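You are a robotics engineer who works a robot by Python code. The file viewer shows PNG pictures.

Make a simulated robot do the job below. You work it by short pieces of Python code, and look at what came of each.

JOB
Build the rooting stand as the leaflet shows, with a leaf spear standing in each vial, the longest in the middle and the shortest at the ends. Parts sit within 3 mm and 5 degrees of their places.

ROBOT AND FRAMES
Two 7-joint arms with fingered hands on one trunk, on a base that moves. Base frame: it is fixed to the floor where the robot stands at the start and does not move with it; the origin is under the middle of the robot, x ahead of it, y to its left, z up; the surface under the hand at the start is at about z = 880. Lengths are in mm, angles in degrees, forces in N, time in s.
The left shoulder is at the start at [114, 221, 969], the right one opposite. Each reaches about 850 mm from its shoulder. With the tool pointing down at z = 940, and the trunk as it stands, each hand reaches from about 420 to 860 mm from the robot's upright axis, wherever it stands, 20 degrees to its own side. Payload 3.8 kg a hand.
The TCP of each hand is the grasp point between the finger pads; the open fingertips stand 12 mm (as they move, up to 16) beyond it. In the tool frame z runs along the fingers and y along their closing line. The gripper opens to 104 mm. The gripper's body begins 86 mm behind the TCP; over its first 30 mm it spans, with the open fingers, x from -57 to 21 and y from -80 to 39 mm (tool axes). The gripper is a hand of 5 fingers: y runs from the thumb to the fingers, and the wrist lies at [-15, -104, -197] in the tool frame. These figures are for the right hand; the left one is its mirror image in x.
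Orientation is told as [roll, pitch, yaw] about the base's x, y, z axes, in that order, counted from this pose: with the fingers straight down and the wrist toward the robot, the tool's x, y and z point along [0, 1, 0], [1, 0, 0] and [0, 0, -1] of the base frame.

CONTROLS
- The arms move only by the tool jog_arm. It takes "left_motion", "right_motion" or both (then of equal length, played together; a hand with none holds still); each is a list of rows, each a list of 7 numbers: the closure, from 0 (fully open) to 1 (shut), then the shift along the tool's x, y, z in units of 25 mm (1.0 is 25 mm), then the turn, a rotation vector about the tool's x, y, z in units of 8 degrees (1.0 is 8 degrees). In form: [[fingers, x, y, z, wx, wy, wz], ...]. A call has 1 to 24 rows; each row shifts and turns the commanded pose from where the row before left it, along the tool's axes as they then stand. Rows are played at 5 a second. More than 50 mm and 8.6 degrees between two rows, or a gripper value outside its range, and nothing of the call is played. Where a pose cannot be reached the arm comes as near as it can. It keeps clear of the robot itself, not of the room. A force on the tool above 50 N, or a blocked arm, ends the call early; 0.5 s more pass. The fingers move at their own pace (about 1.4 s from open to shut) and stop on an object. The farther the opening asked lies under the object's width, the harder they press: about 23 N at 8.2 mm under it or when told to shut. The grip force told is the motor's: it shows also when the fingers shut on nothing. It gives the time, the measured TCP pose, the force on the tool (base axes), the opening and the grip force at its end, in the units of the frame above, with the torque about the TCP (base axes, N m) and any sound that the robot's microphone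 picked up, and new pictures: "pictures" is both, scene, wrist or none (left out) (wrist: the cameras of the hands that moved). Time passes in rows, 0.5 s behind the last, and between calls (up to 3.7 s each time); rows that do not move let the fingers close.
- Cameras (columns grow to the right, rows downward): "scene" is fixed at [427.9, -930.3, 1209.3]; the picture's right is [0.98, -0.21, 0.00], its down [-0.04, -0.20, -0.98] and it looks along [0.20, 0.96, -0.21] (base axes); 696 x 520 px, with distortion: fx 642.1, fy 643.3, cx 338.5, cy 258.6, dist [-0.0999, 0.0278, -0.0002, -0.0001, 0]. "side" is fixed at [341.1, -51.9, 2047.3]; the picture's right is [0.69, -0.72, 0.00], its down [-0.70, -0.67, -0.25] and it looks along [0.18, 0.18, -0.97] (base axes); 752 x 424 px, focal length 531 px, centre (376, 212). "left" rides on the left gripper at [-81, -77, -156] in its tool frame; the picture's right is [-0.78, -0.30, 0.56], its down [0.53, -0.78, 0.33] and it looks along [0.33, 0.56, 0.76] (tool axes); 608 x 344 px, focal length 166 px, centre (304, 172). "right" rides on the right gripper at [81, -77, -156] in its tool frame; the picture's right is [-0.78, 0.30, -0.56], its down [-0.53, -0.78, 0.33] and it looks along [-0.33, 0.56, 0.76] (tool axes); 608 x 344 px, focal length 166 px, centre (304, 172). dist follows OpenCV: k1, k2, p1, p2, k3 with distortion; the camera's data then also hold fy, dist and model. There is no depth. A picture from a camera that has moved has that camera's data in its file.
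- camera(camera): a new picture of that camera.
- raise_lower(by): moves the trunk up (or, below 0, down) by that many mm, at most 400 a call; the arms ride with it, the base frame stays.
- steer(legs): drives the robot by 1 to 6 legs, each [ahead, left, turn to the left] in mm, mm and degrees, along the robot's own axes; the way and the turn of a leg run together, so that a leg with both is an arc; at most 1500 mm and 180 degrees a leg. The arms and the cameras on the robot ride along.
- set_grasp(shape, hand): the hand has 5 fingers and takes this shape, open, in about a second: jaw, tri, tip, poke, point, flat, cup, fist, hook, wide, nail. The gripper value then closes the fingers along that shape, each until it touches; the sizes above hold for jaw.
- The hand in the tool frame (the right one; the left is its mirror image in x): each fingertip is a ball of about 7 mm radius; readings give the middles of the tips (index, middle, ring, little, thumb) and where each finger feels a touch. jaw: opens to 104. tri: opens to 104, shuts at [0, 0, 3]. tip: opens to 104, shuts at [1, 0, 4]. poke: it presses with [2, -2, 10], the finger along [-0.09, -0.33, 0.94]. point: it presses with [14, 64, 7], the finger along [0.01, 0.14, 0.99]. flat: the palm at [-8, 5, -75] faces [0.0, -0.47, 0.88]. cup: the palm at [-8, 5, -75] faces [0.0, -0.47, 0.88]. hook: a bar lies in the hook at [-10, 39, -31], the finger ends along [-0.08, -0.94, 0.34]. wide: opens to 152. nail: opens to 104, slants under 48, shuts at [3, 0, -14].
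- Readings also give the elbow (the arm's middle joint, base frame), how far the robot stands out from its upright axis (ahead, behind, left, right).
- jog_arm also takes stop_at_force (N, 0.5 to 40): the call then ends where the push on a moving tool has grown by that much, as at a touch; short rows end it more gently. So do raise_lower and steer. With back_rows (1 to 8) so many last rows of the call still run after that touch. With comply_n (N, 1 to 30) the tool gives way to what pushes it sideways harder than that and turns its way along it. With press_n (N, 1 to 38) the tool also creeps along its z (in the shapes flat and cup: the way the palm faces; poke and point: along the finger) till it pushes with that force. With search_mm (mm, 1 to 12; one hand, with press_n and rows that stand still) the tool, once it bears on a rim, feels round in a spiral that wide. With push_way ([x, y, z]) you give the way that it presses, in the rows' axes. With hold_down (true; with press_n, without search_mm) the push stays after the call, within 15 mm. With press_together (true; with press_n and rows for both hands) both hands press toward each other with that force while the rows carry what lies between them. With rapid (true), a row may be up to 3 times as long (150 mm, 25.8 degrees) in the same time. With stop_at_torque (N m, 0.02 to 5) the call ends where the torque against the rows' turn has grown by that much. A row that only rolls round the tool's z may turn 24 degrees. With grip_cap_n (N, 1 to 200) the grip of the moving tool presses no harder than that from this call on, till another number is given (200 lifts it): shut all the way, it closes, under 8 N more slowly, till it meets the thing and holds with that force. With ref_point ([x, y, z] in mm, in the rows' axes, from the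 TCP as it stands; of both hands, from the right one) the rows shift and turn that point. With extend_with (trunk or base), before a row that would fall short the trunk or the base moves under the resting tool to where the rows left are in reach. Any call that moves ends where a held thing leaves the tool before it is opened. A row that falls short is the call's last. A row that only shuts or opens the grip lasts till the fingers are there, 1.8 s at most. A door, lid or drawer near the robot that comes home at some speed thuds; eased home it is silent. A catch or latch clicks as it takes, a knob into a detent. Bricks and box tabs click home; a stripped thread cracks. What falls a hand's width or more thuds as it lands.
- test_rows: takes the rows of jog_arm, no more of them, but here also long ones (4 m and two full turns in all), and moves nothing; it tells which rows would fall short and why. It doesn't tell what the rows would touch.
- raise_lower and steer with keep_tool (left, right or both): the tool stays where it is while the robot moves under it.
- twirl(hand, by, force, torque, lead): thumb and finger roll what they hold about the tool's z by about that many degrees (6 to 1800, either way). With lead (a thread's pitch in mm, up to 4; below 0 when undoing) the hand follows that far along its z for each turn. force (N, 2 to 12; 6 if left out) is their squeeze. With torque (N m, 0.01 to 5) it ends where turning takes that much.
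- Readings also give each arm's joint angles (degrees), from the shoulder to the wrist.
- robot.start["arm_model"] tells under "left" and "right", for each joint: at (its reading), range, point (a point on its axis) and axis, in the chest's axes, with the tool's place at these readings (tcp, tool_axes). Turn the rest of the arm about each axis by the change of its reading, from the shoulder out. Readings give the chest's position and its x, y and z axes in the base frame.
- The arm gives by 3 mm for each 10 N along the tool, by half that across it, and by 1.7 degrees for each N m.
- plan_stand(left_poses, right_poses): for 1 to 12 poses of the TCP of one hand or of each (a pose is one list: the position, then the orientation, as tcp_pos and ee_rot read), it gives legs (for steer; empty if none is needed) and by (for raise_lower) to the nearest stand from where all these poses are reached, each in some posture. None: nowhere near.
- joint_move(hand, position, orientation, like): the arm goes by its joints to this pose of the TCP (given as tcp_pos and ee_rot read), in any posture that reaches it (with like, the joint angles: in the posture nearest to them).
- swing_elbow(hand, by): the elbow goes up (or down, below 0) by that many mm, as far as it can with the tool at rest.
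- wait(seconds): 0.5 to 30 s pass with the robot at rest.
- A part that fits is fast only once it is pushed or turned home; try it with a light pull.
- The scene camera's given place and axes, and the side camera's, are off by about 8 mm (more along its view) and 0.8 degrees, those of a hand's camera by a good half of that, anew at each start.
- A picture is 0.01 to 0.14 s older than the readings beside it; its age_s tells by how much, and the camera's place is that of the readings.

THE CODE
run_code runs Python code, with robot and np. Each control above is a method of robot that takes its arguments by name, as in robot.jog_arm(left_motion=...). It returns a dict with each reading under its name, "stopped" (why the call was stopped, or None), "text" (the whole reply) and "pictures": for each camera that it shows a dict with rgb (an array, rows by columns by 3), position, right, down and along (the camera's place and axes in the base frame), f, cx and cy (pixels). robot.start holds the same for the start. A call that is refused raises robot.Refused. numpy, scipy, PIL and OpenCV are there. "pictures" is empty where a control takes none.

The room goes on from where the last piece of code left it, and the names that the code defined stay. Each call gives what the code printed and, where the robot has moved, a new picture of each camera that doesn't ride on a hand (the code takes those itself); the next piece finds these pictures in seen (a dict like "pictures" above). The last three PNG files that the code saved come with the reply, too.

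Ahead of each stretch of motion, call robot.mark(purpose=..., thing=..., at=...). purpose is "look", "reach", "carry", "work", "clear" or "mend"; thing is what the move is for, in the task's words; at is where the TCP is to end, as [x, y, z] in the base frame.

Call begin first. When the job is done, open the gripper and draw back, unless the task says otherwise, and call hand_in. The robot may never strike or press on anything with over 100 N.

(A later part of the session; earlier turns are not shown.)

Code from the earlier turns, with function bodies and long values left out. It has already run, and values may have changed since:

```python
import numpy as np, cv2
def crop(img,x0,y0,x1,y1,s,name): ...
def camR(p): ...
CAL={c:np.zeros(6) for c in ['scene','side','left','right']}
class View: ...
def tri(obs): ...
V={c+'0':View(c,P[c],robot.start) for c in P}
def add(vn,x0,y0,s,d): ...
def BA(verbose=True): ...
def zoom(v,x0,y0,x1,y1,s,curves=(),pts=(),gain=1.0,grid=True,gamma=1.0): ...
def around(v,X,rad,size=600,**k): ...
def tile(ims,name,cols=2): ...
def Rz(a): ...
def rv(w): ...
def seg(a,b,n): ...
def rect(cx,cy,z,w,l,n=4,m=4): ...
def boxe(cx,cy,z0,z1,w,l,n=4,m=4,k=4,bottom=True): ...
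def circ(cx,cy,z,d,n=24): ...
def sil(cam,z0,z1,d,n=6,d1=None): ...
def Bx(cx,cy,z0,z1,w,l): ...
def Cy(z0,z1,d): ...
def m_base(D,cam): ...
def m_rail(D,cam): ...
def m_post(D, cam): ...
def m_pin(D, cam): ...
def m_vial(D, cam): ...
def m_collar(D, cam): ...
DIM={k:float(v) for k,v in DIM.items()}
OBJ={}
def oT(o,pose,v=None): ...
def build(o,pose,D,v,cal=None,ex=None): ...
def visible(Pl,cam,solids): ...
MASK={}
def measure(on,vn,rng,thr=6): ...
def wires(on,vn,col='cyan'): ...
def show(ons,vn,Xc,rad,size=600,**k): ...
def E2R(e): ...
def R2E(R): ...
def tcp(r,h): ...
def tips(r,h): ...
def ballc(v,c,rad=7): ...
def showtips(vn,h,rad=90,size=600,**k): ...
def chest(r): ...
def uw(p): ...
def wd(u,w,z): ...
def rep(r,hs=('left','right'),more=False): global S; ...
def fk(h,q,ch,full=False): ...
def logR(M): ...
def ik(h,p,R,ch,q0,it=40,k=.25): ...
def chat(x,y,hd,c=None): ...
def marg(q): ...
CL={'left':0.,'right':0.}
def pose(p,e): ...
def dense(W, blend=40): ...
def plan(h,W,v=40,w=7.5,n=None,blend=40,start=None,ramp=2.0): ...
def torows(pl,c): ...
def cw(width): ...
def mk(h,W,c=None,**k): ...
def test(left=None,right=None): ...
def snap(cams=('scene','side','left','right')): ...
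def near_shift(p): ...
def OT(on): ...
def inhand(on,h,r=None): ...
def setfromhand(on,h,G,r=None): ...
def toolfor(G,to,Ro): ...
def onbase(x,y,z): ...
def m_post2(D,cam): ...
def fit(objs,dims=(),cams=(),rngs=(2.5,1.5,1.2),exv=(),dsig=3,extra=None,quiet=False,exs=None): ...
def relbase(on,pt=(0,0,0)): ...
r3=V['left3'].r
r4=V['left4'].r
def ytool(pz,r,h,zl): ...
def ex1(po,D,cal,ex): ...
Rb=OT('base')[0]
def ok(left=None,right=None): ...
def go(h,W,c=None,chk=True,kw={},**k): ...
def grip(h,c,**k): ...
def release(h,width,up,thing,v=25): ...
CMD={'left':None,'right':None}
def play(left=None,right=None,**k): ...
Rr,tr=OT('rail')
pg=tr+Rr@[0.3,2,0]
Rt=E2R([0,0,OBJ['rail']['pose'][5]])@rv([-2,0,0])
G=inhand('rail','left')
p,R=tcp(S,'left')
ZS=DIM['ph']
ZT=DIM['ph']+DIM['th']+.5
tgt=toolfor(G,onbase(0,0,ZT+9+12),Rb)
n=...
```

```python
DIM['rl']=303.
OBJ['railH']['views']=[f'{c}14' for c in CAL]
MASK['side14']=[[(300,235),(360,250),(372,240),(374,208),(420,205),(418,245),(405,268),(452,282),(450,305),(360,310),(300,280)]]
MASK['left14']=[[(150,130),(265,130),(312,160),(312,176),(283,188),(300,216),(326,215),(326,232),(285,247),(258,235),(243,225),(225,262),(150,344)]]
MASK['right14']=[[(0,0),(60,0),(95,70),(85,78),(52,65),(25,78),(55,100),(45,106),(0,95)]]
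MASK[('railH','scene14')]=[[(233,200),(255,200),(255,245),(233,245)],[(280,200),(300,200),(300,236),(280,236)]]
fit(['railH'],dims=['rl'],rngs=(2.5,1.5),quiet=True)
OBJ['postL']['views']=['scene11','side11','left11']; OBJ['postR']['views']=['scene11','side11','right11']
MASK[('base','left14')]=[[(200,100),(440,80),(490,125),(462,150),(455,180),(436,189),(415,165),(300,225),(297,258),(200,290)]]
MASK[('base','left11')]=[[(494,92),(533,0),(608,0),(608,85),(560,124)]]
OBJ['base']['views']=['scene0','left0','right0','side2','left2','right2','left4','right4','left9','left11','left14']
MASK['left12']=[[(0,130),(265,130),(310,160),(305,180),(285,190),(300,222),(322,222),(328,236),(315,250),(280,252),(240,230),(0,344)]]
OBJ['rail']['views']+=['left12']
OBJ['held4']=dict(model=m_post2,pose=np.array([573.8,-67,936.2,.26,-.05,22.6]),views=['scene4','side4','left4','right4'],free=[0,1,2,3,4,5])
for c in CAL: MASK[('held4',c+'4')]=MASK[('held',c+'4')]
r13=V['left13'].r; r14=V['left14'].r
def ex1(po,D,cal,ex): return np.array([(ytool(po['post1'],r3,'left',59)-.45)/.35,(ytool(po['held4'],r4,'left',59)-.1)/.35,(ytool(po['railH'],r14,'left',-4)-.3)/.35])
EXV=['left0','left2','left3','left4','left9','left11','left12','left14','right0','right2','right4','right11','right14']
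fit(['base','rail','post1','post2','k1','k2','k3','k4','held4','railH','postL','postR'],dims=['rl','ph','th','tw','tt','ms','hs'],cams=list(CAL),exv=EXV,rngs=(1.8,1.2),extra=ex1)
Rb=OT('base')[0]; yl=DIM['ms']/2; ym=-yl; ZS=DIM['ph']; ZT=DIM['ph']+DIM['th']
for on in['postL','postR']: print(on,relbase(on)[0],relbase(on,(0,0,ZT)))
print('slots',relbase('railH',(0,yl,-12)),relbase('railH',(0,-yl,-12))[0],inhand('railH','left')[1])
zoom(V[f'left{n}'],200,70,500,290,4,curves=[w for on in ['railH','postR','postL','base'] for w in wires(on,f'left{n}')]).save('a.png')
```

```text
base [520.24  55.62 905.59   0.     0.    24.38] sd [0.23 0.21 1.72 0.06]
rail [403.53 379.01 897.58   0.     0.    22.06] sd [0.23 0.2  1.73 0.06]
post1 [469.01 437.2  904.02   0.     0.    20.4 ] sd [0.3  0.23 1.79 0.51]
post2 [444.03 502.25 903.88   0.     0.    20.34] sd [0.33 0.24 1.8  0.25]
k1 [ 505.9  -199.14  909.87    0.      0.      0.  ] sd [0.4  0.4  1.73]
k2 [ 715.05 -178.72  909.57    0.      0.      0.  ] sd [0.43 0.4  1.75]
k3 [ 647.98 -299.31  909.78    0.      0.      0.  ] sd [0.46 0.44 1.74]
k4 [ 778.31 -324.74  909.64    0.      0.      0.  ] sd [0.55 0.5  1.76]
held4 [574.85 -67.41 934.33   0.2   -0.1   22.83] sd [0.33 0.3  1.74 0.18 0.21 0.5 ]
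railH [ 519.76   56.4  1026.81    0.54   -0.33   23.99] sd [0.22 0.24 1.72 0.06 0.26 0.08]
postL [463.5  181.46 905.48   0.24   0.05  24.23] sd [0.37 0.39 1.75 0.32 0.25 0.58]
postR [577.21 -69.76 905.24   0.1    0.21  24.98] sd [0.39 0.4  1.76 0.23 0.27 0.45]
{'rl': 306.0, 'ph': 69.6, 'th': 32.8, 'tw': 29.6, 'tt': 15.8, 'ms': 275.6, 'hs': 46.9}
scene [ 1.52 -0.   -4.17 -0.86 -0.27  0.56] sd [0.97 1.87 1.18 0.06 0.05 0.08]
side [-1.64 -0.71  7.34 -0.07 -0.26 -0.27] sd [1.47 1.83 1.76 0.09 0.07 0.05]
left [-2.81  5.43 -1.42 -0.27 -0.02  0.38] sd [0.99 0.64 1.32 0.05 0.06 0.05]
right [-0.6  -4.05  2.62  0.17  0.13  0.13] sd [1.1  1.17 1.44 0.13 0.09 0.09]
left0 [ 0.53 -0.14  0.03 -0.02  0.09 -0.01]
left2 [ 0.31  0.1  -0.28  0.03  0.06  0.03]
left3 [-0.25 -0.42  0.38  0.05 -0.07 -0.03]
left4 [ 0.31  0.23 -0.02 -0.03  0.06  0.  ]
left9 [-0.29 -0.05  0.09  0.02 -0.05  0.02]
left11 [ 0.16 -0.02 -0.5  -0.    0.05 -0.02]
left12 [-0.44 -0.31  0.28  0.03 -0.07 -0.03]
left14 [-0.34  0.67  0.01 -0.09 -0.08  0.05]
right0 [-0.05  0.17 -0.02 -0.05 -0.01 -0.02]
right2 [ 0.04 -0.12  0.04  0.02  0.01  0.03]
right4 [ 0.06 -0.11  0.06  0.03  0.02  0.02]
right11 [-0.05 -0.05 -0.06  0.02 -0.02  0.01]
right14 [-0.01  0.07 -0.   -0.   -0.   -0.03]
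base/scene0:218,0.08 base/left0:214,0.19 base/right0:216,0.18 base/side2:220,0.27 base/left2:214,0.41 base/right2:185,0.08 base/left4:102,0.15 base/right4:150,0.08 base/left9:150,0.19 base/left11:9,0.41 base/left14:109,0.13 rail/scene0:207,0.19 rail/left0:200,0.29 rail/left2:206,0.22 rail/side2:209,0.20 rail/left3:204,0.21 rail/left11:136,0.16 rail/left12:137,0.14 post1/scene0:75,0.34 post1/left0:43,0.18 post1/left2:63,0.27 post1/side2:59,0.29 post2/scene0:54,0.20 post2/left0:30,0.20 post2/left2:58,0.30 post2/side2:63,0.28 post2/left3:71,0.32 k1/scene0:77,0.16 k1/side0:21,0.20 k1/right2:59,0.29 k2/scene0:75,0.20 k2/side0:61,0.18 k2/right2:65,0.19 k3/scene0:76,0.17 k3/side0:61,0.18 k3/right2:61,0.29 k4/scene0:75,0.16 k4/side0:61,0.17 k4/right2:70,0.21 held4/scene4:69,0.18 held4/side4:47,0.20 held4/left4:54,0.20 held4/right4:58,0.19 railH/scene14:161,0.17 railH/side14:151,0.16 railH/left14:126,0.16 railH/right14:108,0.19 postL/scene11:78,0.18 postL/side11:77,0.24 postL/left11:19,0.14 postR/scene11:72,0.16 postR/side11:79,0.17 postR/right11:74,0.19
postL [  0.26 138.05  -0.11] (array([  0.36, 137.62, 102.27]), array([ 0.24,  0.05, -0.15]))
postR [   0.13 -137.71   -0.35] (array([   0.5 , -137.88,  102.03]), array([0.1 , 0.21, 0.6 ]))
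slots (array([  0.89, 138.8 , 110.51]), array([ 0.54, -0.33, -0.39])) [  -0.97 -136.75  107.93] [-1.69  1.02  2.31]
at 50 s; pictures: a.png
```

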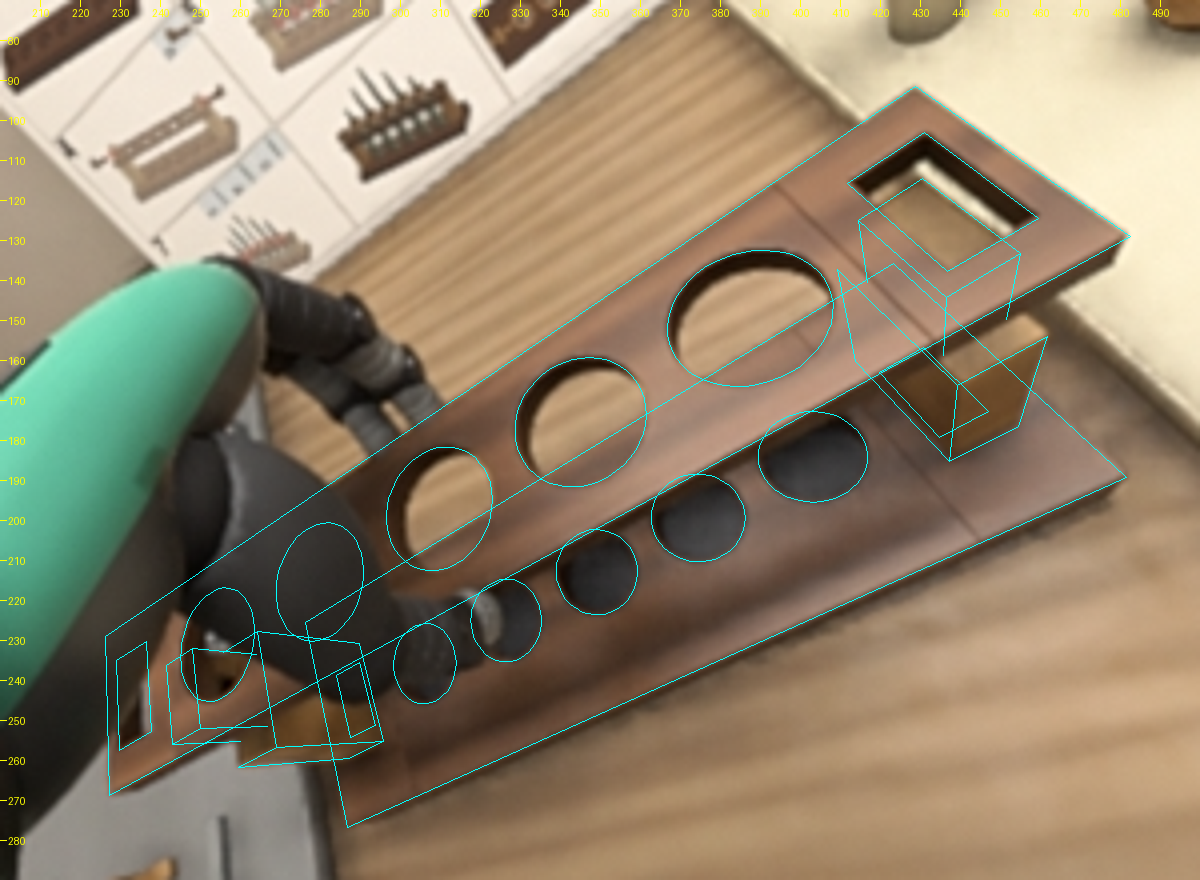

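```python
G=inhand('railH','left')
a=toolfor(G,onbase(.43,-.1,ZT+12+3.2),Rb@Rz(-.03)@rv([.3,0,0]))
play(mk('left',[a],v=3))
n=snap(); setfromhand('railH','left',G); OBJ['railH']['views']=[f'{c}{n}' for c in CAL]
for c in CAL:
    if c+'14' in MASK: MASK[f'{c}{n}']=MASK[c+'14']
MASK[('railH',f'scene{n}')]=[[(233,200),(255,200),(255,248),(233,248)],[(280,200),(300,200),(300,239),(280,239)]]
MASK[('b_',f'left{n}')]=MASK[('base','left14')]; OBJ['b_']=dict(OBJ['base'],views=[f'left{n}'],free=[]); V[f'left{n}'].ex=V['left14'].ex.copy()
fit(['b_','railH'],exv=[f'left{n}'],rngs=(1.5,1.2))
sl_,sr_=relbase('railH',(0,yl,-12)),relbase('railH',(0,-yl,-12))
print('slots',sl_,sr_[0],inhand('railH','left')[1])
```

```text
t 51.3 stopped: None
  left [520.5, 58.4, 1024.4] [-0.3, -1.1, 24.7] F [-0.3, 0.2, -1.7] T [-0.02, -0.03, 0.02] w 45.7 g 22.9 q [89, 25, -105, 96, 49, -82, 105]
  > left_touch: [[-9.3, 28.4, 3.7], [8.6, 28.1, 3.9], -, -, [0.3, -28.0, 2.7]]
  > left joints allow a turn about the tool's z of: [170.0, -100.0]
snap 15
railH [ 521.41   56.37 1023.27    0.07   -0.07   24.5 ] sd [0.1  0.1  0.1  0.06 0.25 0.06]
left15 [-0.31 -0.59  0.3   0.07 -0.07 -0.03]
b_/left15:114,0.13 railH/scene15:156,0.17 railH/side15:151,0.17 railH/left15:136,0.15 railH/right15:113,0.20
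slots (array([  1.1 , 138.  , 105.85]), array([ 0.07, -0.07,  0.12])) [   1.69 -137.56  105.51] [-2.22 -0.04  1.14]
at 51 s; pictures: scene, side
```

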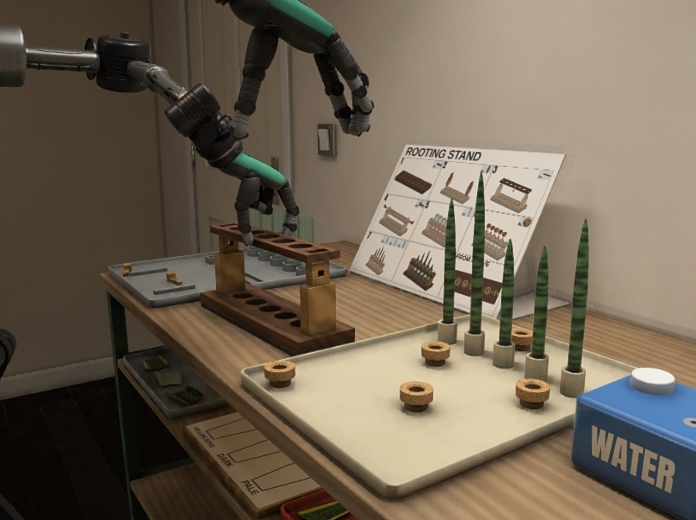

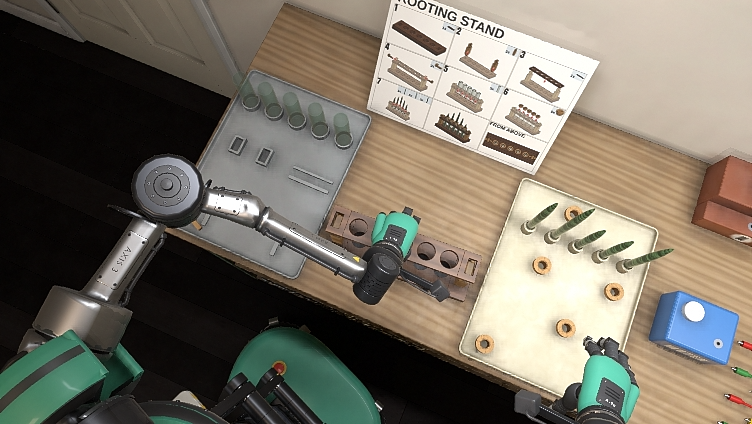

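```python
G=inhand('railH','left'); p,R=tcp(S,'left'); cor=Rb@[-.95,-.3,0]
play(mk('left',[(p+cor+[0,0,-1],R),(p+cor+[0,0,-9.5],R)],v=[1.5,4],blend=.5,ramp=1),stop_at_force=2.5)
def railcheck(dz):
    global n
    n=snap(); setfromhand('railH','left',G); OBJ['railH']['views']=[f'{c}{n}' for c in CAL]
    for c in CAL:
        if c+'14' in MASK: MASK[f'{c}{n}']=MASK[c+'14']
    MASK[('railH',f'scene{n}')]=[[(233,200),(255,200),(255,248+dz),(233,248+dz)],[(280,200),(300,200),(300,239+dz),(280,239+dz)]]
    fit(['railH'],rngs=(2,1.2))
    print('slots',relbase('railH',(0,yl,-12)),relbase('railH',(0,-yl,-12))[0],'shoulder',ZS,'top',ZT)
    show(['railH'],f'scene{n}',onbase(0,-30,90),150,900,gain=1.4).save('a.png')
railcheck(5)
```

```text
t 52.6 stopped: None
  left [518.4, 57.0, 1015.1] [-0.3, -1.1, 24.7] F [-0.2, 0.3, -0.7] T [-0.03, -0.04, 0.0] w 45.7 g 23.2 q [88, 25, -106, 96, 48, -81, 106]
  > left_touch: [[-8.8, 28.6, 3.8], [8.6, 27.1, 4.3], -, -, [0.0, -27.9, 3.6]]
  > left joints allow a turn about the tool's z of: [70.0, -100.0]
snap 16
railH [ 519.28   55.6  1013.85    0.05    0.17   24.48] sd [0.1  0.09 0.09 0.05 0.26 0.07]
railH/scene16:160,0.18 railH/side16:151,0.27 railH/left16:134,0.34 railH/right16:120,0.32
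slots (array([ -1.17, 138.18,  96.38]), array([0.05, 0.17, 0.1 ])) [  -0.68 -137.39   96.14] shoulder 69.59039447161587 top 102.38109230929015
at 53 s; pictures: scene, side, a.png
```

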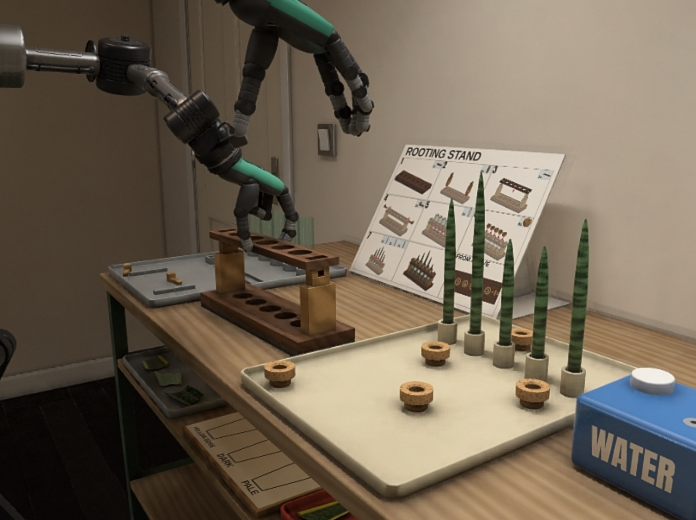

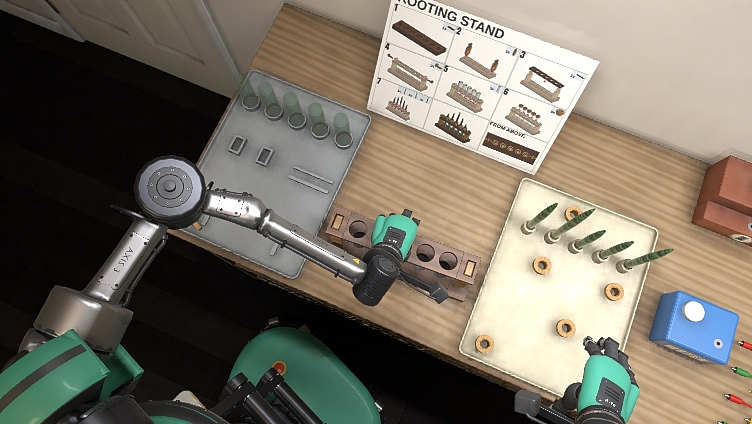

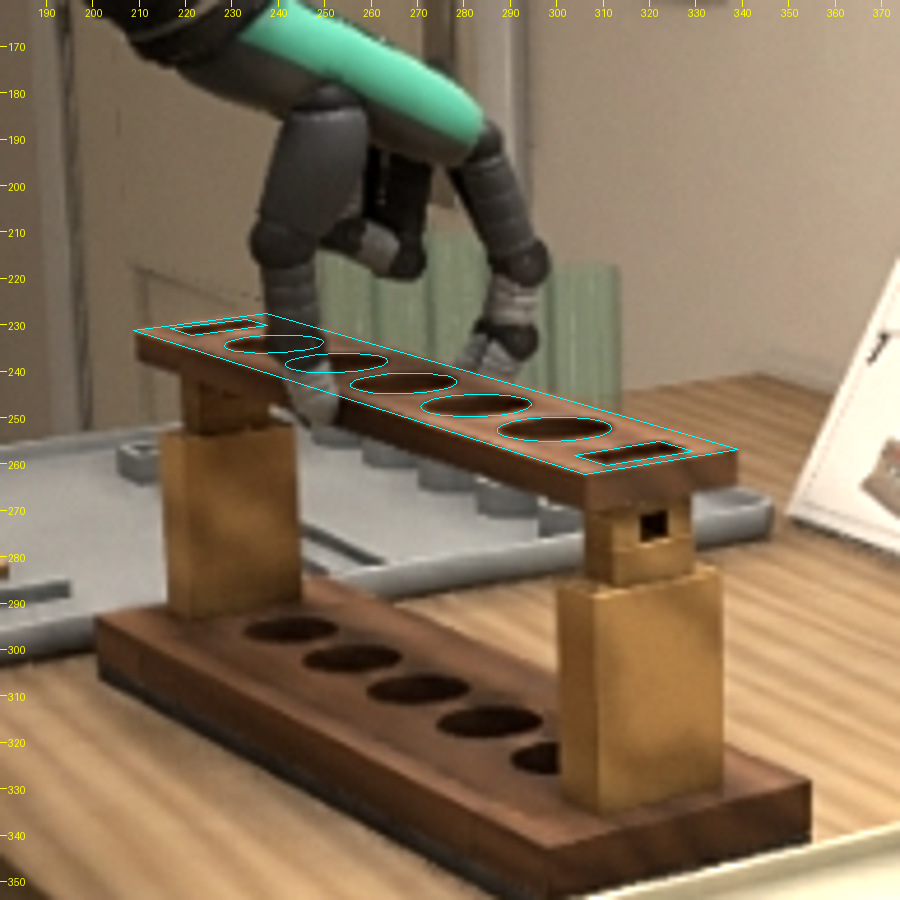

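```python
p,R=tcp(S,'left')
play(mk('left',[(p+Rb@[.5,-.2,-31],R)],v=5,ramp=1),stop_at_force=6)
print('sank',p[2]-S['left_tcp_pos'][2])
railcheck(19)
```

```text
t 55.0 stopped: stopped in row 8 (left hand): the force on the tool changed by as much as was asked; the commanded pose now lies on the row's line, as far along as the tool got
  left [519.7, 55.9, 987.9] [-0.3, -1.1, 24.8] F [-0.3, -0.4, 1.5] T [0.02, 0.0, 0.05] w 45.8 g 23.3 q [86, 23, -107, 94, 45, -79, 107]
  > left_touch: [[-8.7, 27.7, 4.8], [8.3, 27.5, 3.4], -, -, [0.3, -27.5, 2.7]]
  > left joints allow a turn about the tool's z of: [70.0, -100.0]
  > stopped in row 8 (left hand): the force on the tool changed by as much as was asked; the commanded pose now lies on the row's line, as far along as the tool got
sank 27.200000000000045
snap 17
railH [520.76  55.63 987.44  -0.01  -0.21  24.2 ] sd [0.09 0.09 0.11 0.07 0.26 0.07]
railH/scene17:144,0.18 railH/side17:146,0.19 railH/left17:130,0.12 railH/right17:108,0.15
slots (array([  0.95, 137.58,  69.83]), array([-0.01, -0.21, -0.18])) [   0.08 -137.98   69.87] shoulder 69.59039447161587 top 102.38109230929015
at 55 s; pictures: scene, side, a.png
```

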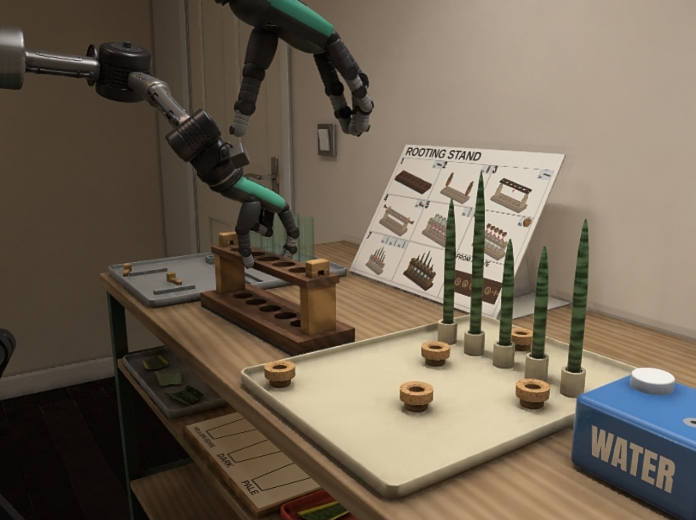

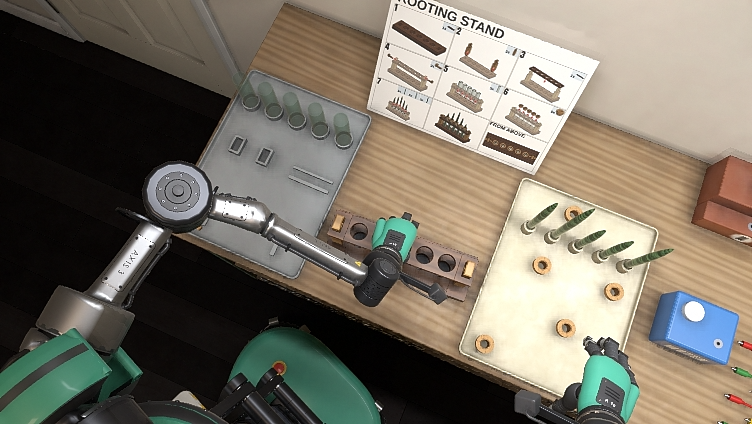

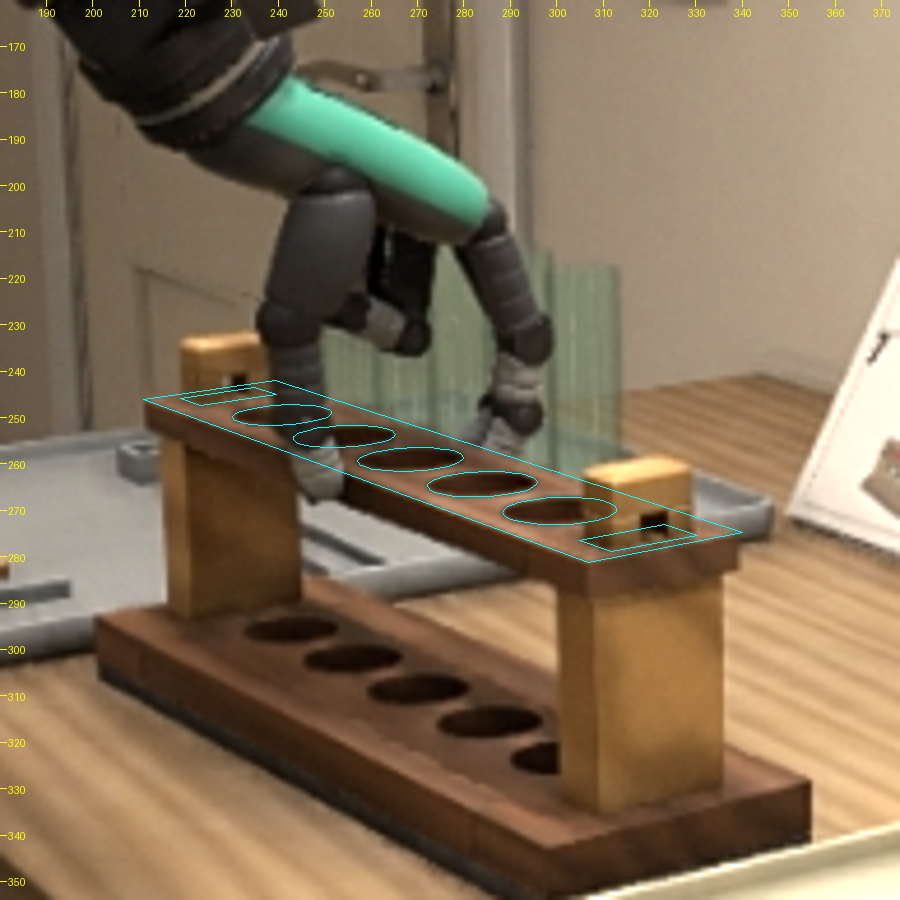

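```python
release('left',72,60,'top rail')
OBJ['top']=dict(OBJ['railH']); OBJ['top']['pose']=OBJ['railH']['pose'].copy()
for k in('pinA','pinB'): OBJ[k]['pose'][:3]+=[.9,0,-1.4]
OBJ['pinA']['views']=['scene17','side17','left13']; OBJ['pinB']['views']=['scene0','side0','left0','left2','left11']
V['left13'].ex=V['left12'].ex.copy()
OBJ['pinA']['views']=['scene17','left13','left17','left15']
fit(['pinA','pinB'],rngs=(2,1.2),dims=['kw','kl','kh','nw','nh','nl'])
Ra,ta=OT('pinA'); pg=ta+Ra@[0,1.5,0]; e=[0,0,OBJ['pinA']['pose'][5]]
robot.mark(purpose='reach',thing='first pin',at=[pg[0],pg[1],899])
rep(robot.set_grasp(shape='tip',hand='left'),['left'],True); CL['left']=0
p,R=tcp(S,'left')
go('left',[pose([pg[0]+20,pg[1]-40,1050],e),pose([pg[0],pg[1],930],e)],c=lambda u:cw(32)*min(1,u),start=CMD['left'],blend=90,kw=dict(more=True))
n=snap(('scene','left'))
tile([show(['pinA'],f'{c}{n}',ta+[0,0,25],65,650,gain=1.5) for c in ['scene','left']]+[showtips(f'{c}{n}','left',60,650,gain=1.6) for c in ['scene','left']],'a.png')
```

```text
t 57.3 stopped: None
  left [518.2, 56.9, 1048.0] [-0.3, -1.1, 24.7] F [0.8, 0.1, -0.2] T [0.03, -0.01, 0.0] w 72.6 g 0.1 q [90, 26, -104, 98, 50, -83, 104]
  > left joints allow a turn about the tool's z of: [180.0, -110.0]
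pinA [350.57 353.15 885.55   0.     0.    28.38] sd [0.14 0.25 0.29 0.41]
pinB [254.1  453.13 885.91   0.     0.    -2.41] sd [0.16 0.17 0.35 0.42]
{'kw': 14.8, 'kl': 12.1, 'kh': 16.4, 'nw': 9.9, 'nh': 7.0, 'nl': 32.4}
pinA/scene17:51,0.29 pinA/left13:55,0.21 pinA/left17:56,0.37 pinA/left15:57,0.32 pinB/scene0:52,0.33 pinB/side0:57,0.22 pinB/left0:50,0.12 pinB/left2:51,0.26 pinB/left11:49,0.28
t 58.2 stopped: None
  left [518.5, 56.8, 1048.1] [-0.3, -1.1, 24.7] F [-0.5, 0.0, -0.6] T [0.01, -0.02, -0.01] w 93.1 g 0.1 q [90, 26, -104, 98, 50, -83, 104]
   tips [[-1.7, 58.0, 2.4], [8.9, -3.9, -43.0], [24.7, -6.2, -55.8], [37.0, -8.5, -61.4], [-0.3, -59.5, 2.3]]
t 62.0 stopped: None
  left [350.8, 355.1, 931.7] [0.4, 0.1, 28.2] F [-0.3, -0.3, -0.7] T [-0.03, 0.02, -0.01] w 30.4 g 0.0 q [80, 87, -120, 129, 19, -60, 99]
   tips [[0.1, 23.0, 4.2], [8.8, -4.0, -47.4], [24.4, -7.6, -55.0], [36.9, -7.6, -62.2], [0.2, -23.9, 2.8]]
  > left joints allow a turn about the tool's z of: [40.0, -90.0]
snap 18
at 62 s; pictures: scene, side, a.png
```

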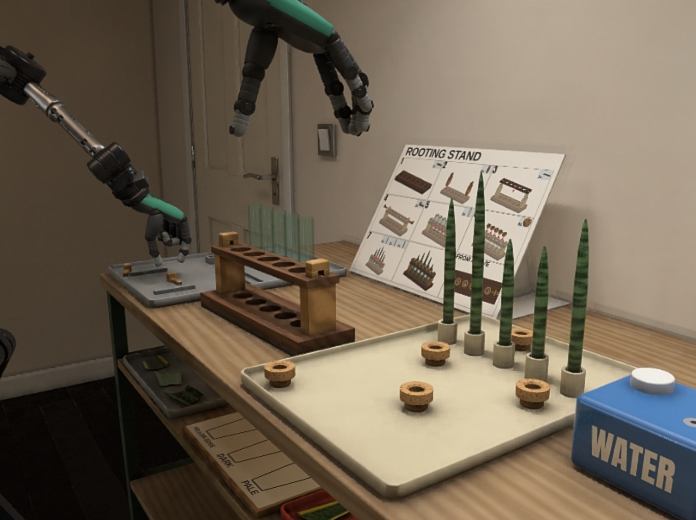

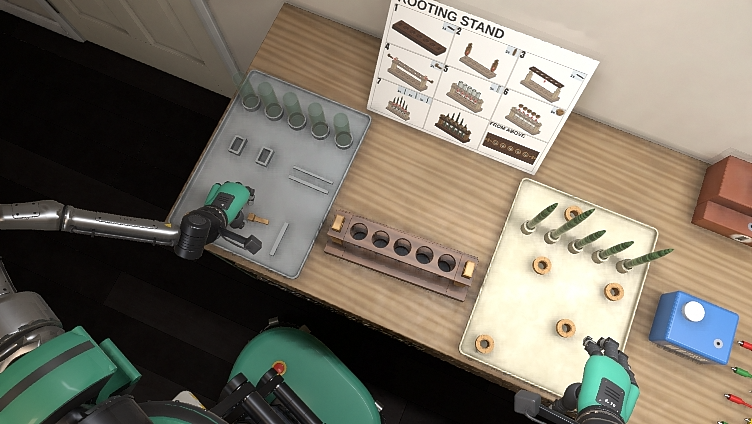

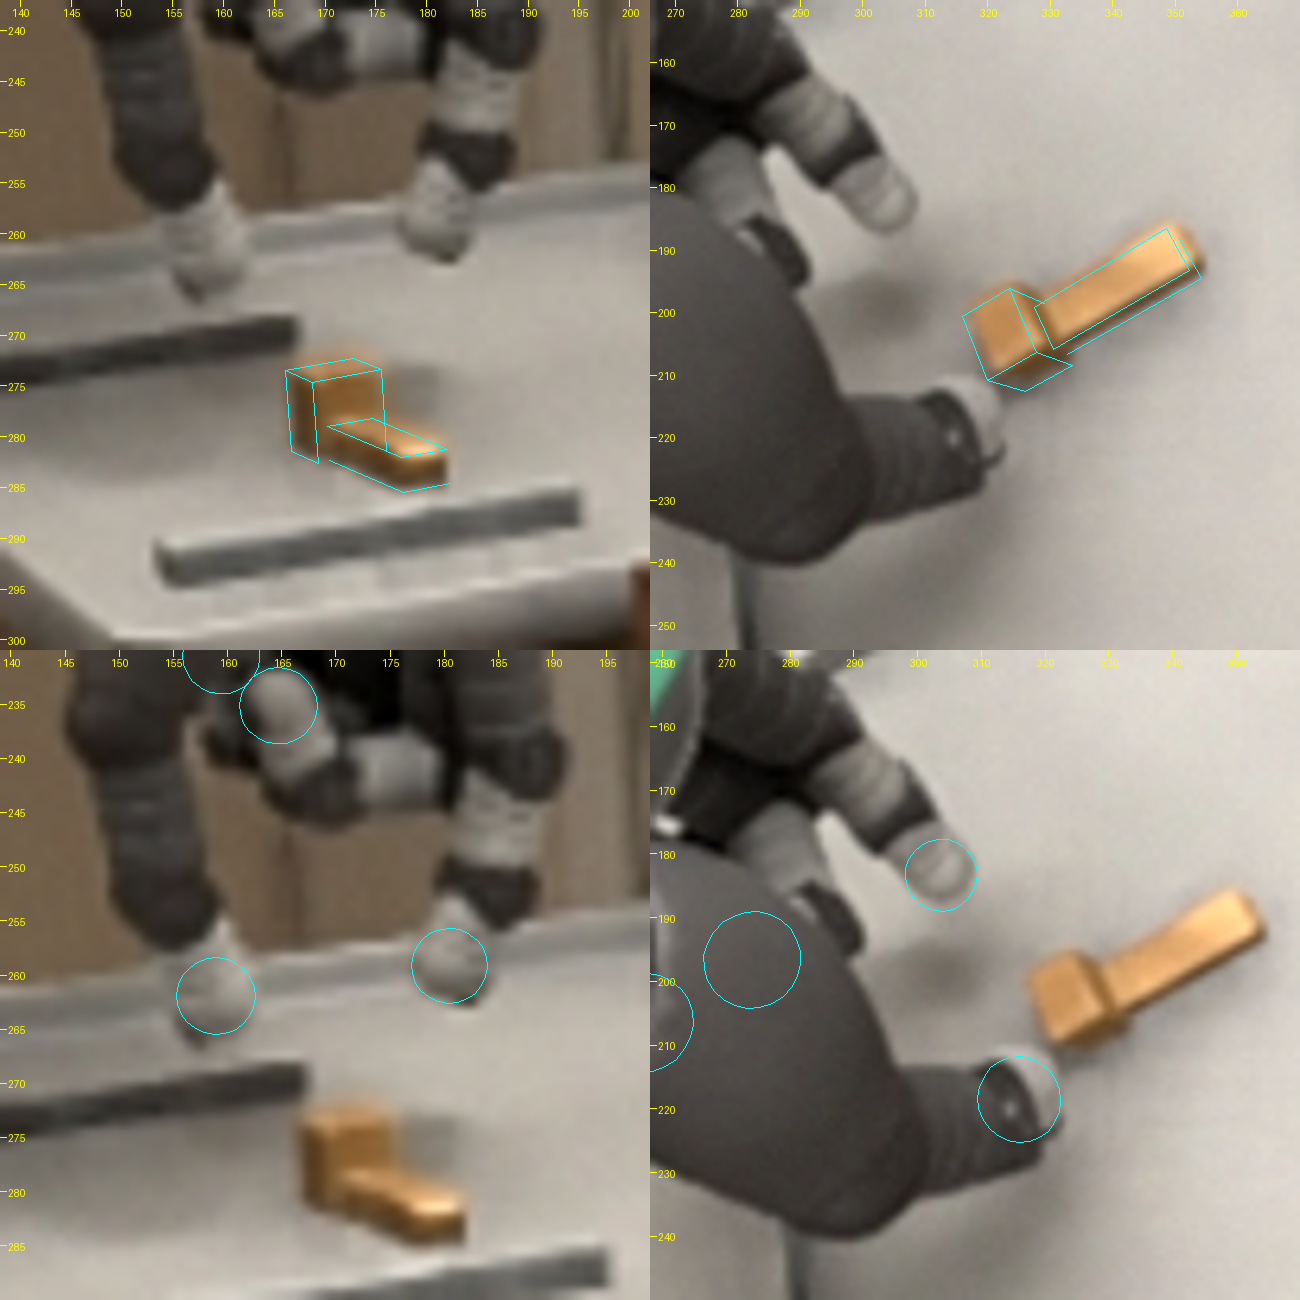

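```python
OBJ['pinA']['views']=['scene18','left13','left17','left15','left18']
fit(['pinA'],rngs=(2,1.2),exv=['left18'])
Ra,ta=OT('pinA'); print(inhand('pinA','left')[1])
pg=ta+Ra@[0,1.0,0]; Rt=E2R([0,0,OBJ['pinA']['pose'][5]])@rv([-1.5,0,0])
go('left',[(np.r_[pg[:2],915],Rt),(np.r_[pg[:2],898.6],Rt)],v=[10,6],blend=8,ramp=1,kw=dict(stop_at_force=3,more=True))
n=snap(('scene','left'))
print(inhand('pinA','left')[1])
tile([around(V[f'{c}{n}'],ta+[0,-5,12],40,650,gain=1.5,curves=wires('pinA',f'{c}{n}')+[ballc(V[f'{c}{n}'],q) for q in tips(S,'left')[[0,4]]]) for c in ['scene','left']],'a.png')
```

```text
pinA [350.57 353.14 885.56   0.     0.    28.48] sd [0.13 0.21 0.23 0.36]
left18 [ 0.11  0.35 -0.07 -0.05  0.02  0.01]
pinA/scene18:54,0.24 pinA/left13:55,0.20 pinA/left17:56,0.37 pinA/left15:57,0.31 pinA/left18:47,0.21
[-1.94 -1.05 46.13]
t 63.8 stopped: None
  left [349.8, 353.9, 898.6] [-0.3, -1.5, 28.5] F [0.1, -0.1, 1.1] T [-0.01, -0.02, 0.02] w 30.4 g 0.1 q [76, 83, -121, 125, 11, -58, 108]
   tips [[0.1, 23.0, 4.2], [8.8, -4.0, -47.4], [24.4, -7.6, -55.0], [36.9, -7.6, -62.2], [0.2, -23.9, 2.8]]
  > left_touch: [-, -, -, -, [-4.1, -27.8, 12.0]]
  > left joints allow a turn about the tool's z of: [40.0, -90.0]
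snap 19
[-0.97 -0.03 13.05]
at 64 s; pictures: scene, side, a.png
```

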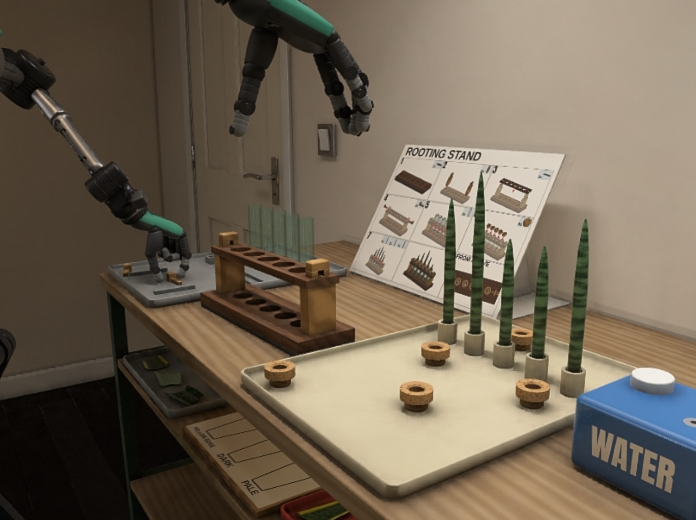

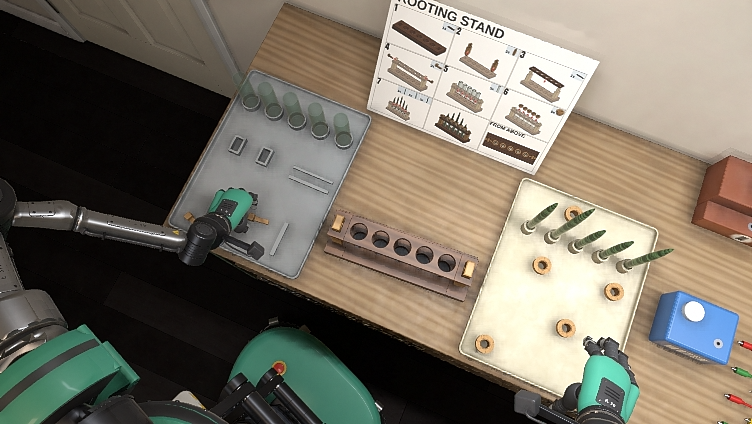

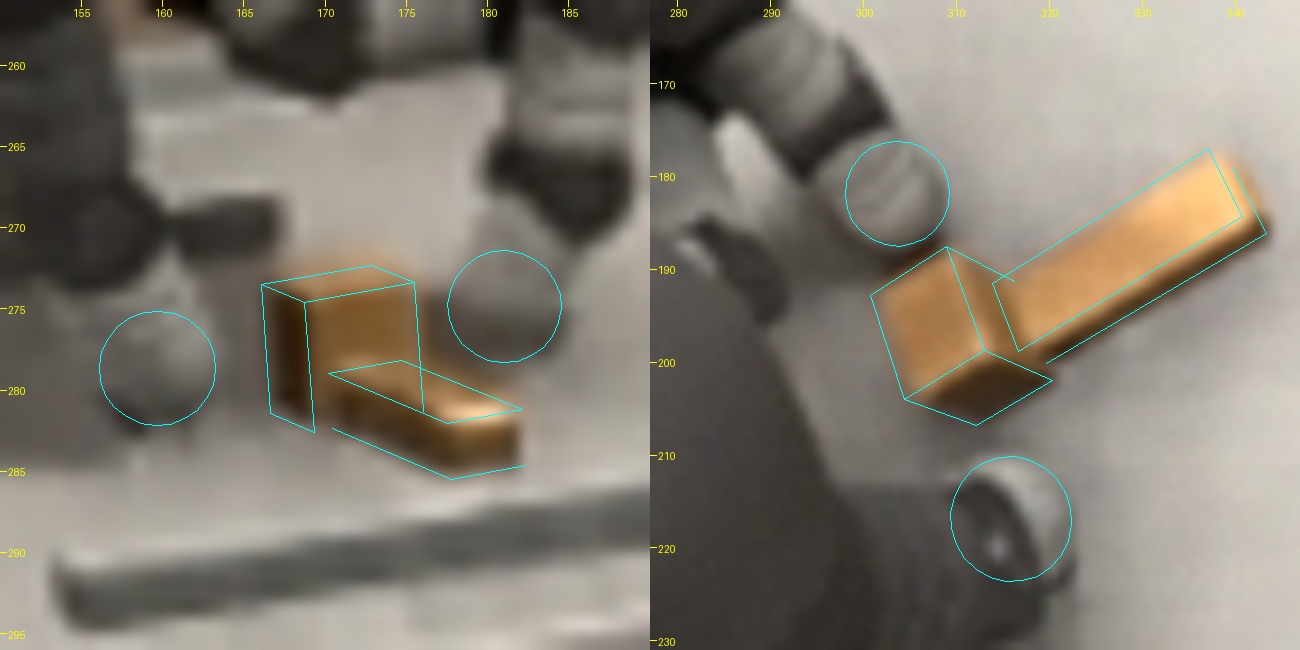

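```python
r=play([[cw(22),0,0,-1/25,0,0,0],[1,0,0,0,0,0,0]],grip_cap_n=14,more=True)
n=snap(('scene','left'))
tile([around(V[f'{c}{n}'],ta+[0,-5,12],40,650,gain=1.5,curves=wires('pinA',f'{c}{n}')) for c in ['scene','left']],'a.png')
```

```text
t 65.3 stopped: None
  left [349.7, 355.2, 901.4] [-0.3, -1.5, 28.5] F [-0.2, -0.3, -0.9] T [-0.02, 0.01, -0.01] w 12.9 g 14.2 q [76, 83, -121, 125, 12, -58, 108]
   tips [[-0.9, 12.5, 4.0], [8.3, -4.0, -49.8], [25.0, -6.3, -58.6], [36.2, -7.8, -64.2], [-0.4, -14.5, 2.8]]
  > left_touch: [[-0.9, 7.8, 4.4], -, -, -, [-1.5, -7.9, 2.8]]
  > left joints allow a turn about the tool's z of: [40.0, -90.0]
snap 20
at 65 s; pictures: scene, side, a.png
```

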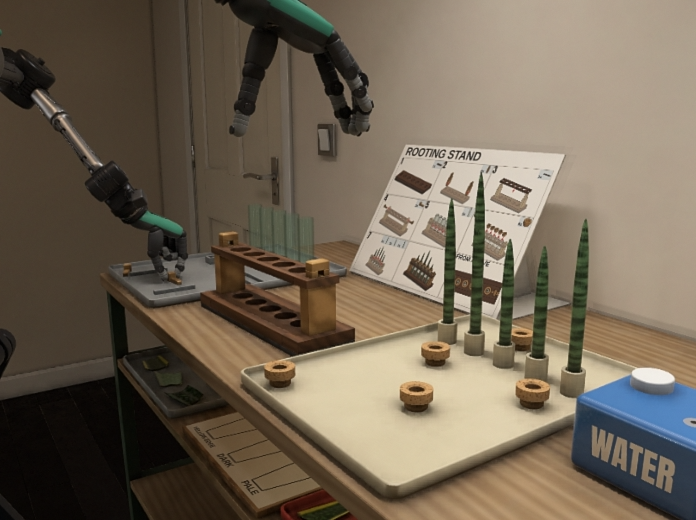

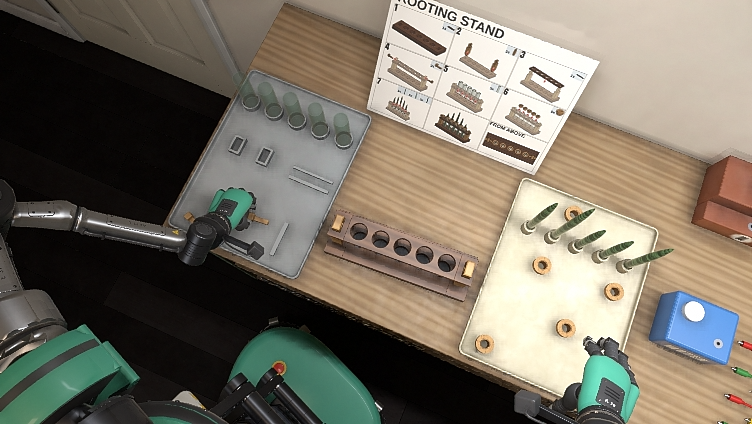

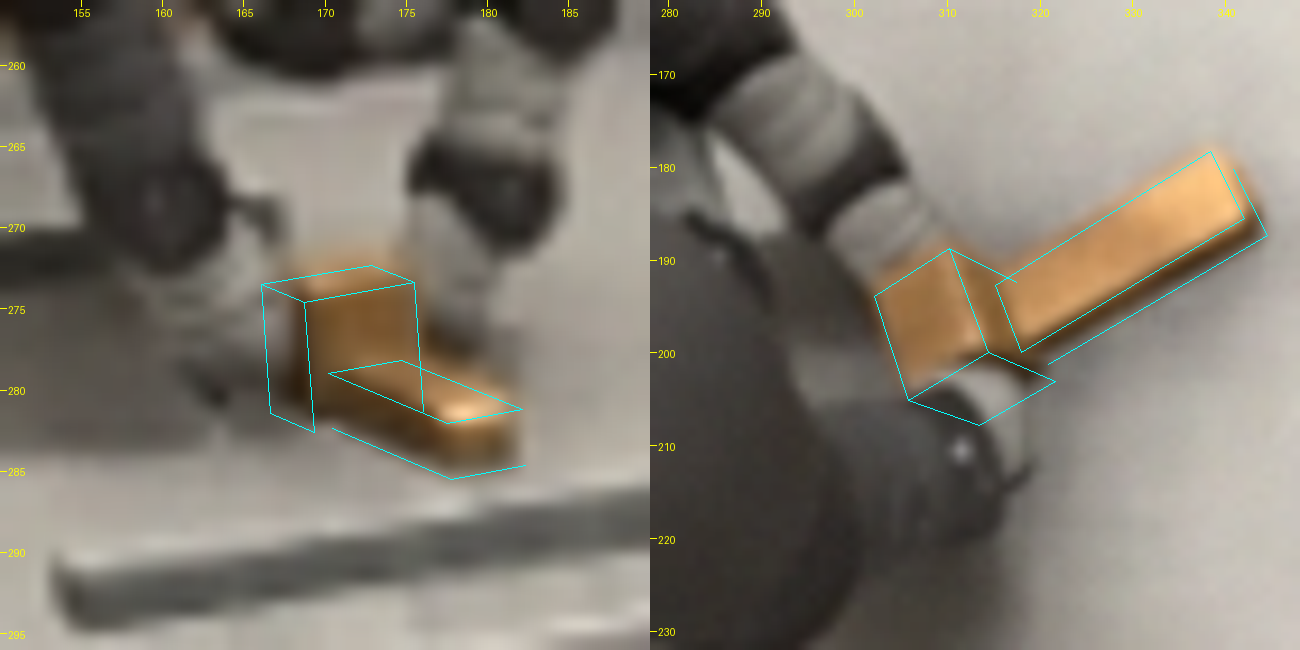

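```python
DIM.update(hw=10.5,hh=8.5,hz=12.5)
def holerect(D,sgn):
    y=sgn*D['tt']/2; z0=D['ph']+D['hz']; z1=z0+D['hh']; w=D['hw']/2; c=[(-w,y,z0),(w,y,z0),(w,y,z1),(-w,y,z1)]
    return [seg(c[i],c[(i+1)%4],4) for i in range(4)]
def m_hole(D,cam): return holerect(D,1 if cam[1]>0 else -1),[]
OBJ['holeR']=dict(model=m_hole,pose=OBJ['postR']['pose'].copy(),views=['scene11'],free=[0])
fit(['holeR'],dims=['hw','hh','hz'],rngs=(1.5,1.2)); print(OBJ['holeR']['pose']-OBJ['postR']['pose'],'rail top',relbase('top')[0][2]-ZS)
G=inhand('pinA','left'); G=(G[0],G[1]+[0,.3,-.5])
ZR=relbase('top')[0][2]; tipl=DIM['kl']/2+DIM['nl']; yf=yl+DIM['tt']/2
tgt=toolfor(G,onbase(.4,yf+tipl+12,ZR+2),Rb); p,R=tcp(S,'left')
robot.mark(purpose='carry',thing='first pin',at=toolfor(G,onbase(.4,yf+DIM['kl']/2,ZR),Rb)[0].tolist())
go('left',[(p+[0,0,75],R),(tgt[0]+Rb@[0,30,3],tgt[1]),tgt],v=[22,32,12],blend=[40,20],start=CMD['left'],kw=dict(more=True))
n=snap(('scene','side','left'))
OBJ['pinH']=dict(model=m_pin,pose=None,views=[],free=[0,1,2,3,4,5]); setfromhand('pinH','left',G)
def m_tenon(D,cam):
    h=D['ph']; e=boxe(0,0,h+12.5,h+D['th'],D['tw'],D['tt'],6,4,5,bottom=False)+holerect(D,1 if cam[1]>0 else -1)
    return e,[Bx(0,0,h,h+D['th'],D['tw'],D['tt'])]
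for k in 'LR': OBJ['ten'+k]=dict(model=m_tenon,pose=OBJ['post'+k]['pose'].copy(),views=[],free=[0,1,2])
tile([show(['pinH','tenL','top'],f'{c}{n}',onbase(0,yf+20,ZR+5),55,650,gain=1.5) for c in ['scene','side','left']],'a.png')
```

```text
holeR [577.27 -69.76 905.24   0.1    0.21  24.98] sd [0.29]
{'hw': 10.2, 'hh': 8.3, 'hz': 13.5}
holeR/scene11:16,0.06
[0.07 0.   0.   0.   0.   0.  ] rail top 12.260826399488394
t 68.2 stopped: None
  left [439.4, 237.5, 1007.5] [-0.1, -1.4, 24.5] F [-0.1, 0.1, 0.1] T [0.0, -0.03, 0.02] w 12.0 g 14.0 q [89, 64, -111, 124, 36, -75, 100]
   tips [[-0.9, 12.5, 4.0], [8.5, -2.8, -58.5], [25.2, -3.6, -65.9], [36.8, -5.1, -71.1], [-1.1, -12.5, 3.2]]
  > left_touch: [[-1.7, 8.4, 3.8], -, -, -, [-0.5, -7.6, 2.8]]
  > left joints allow a turn about the tool's z of: [60.0, -90.0]
snap 21
at 68 s; pictures: scene, side, a.png
```

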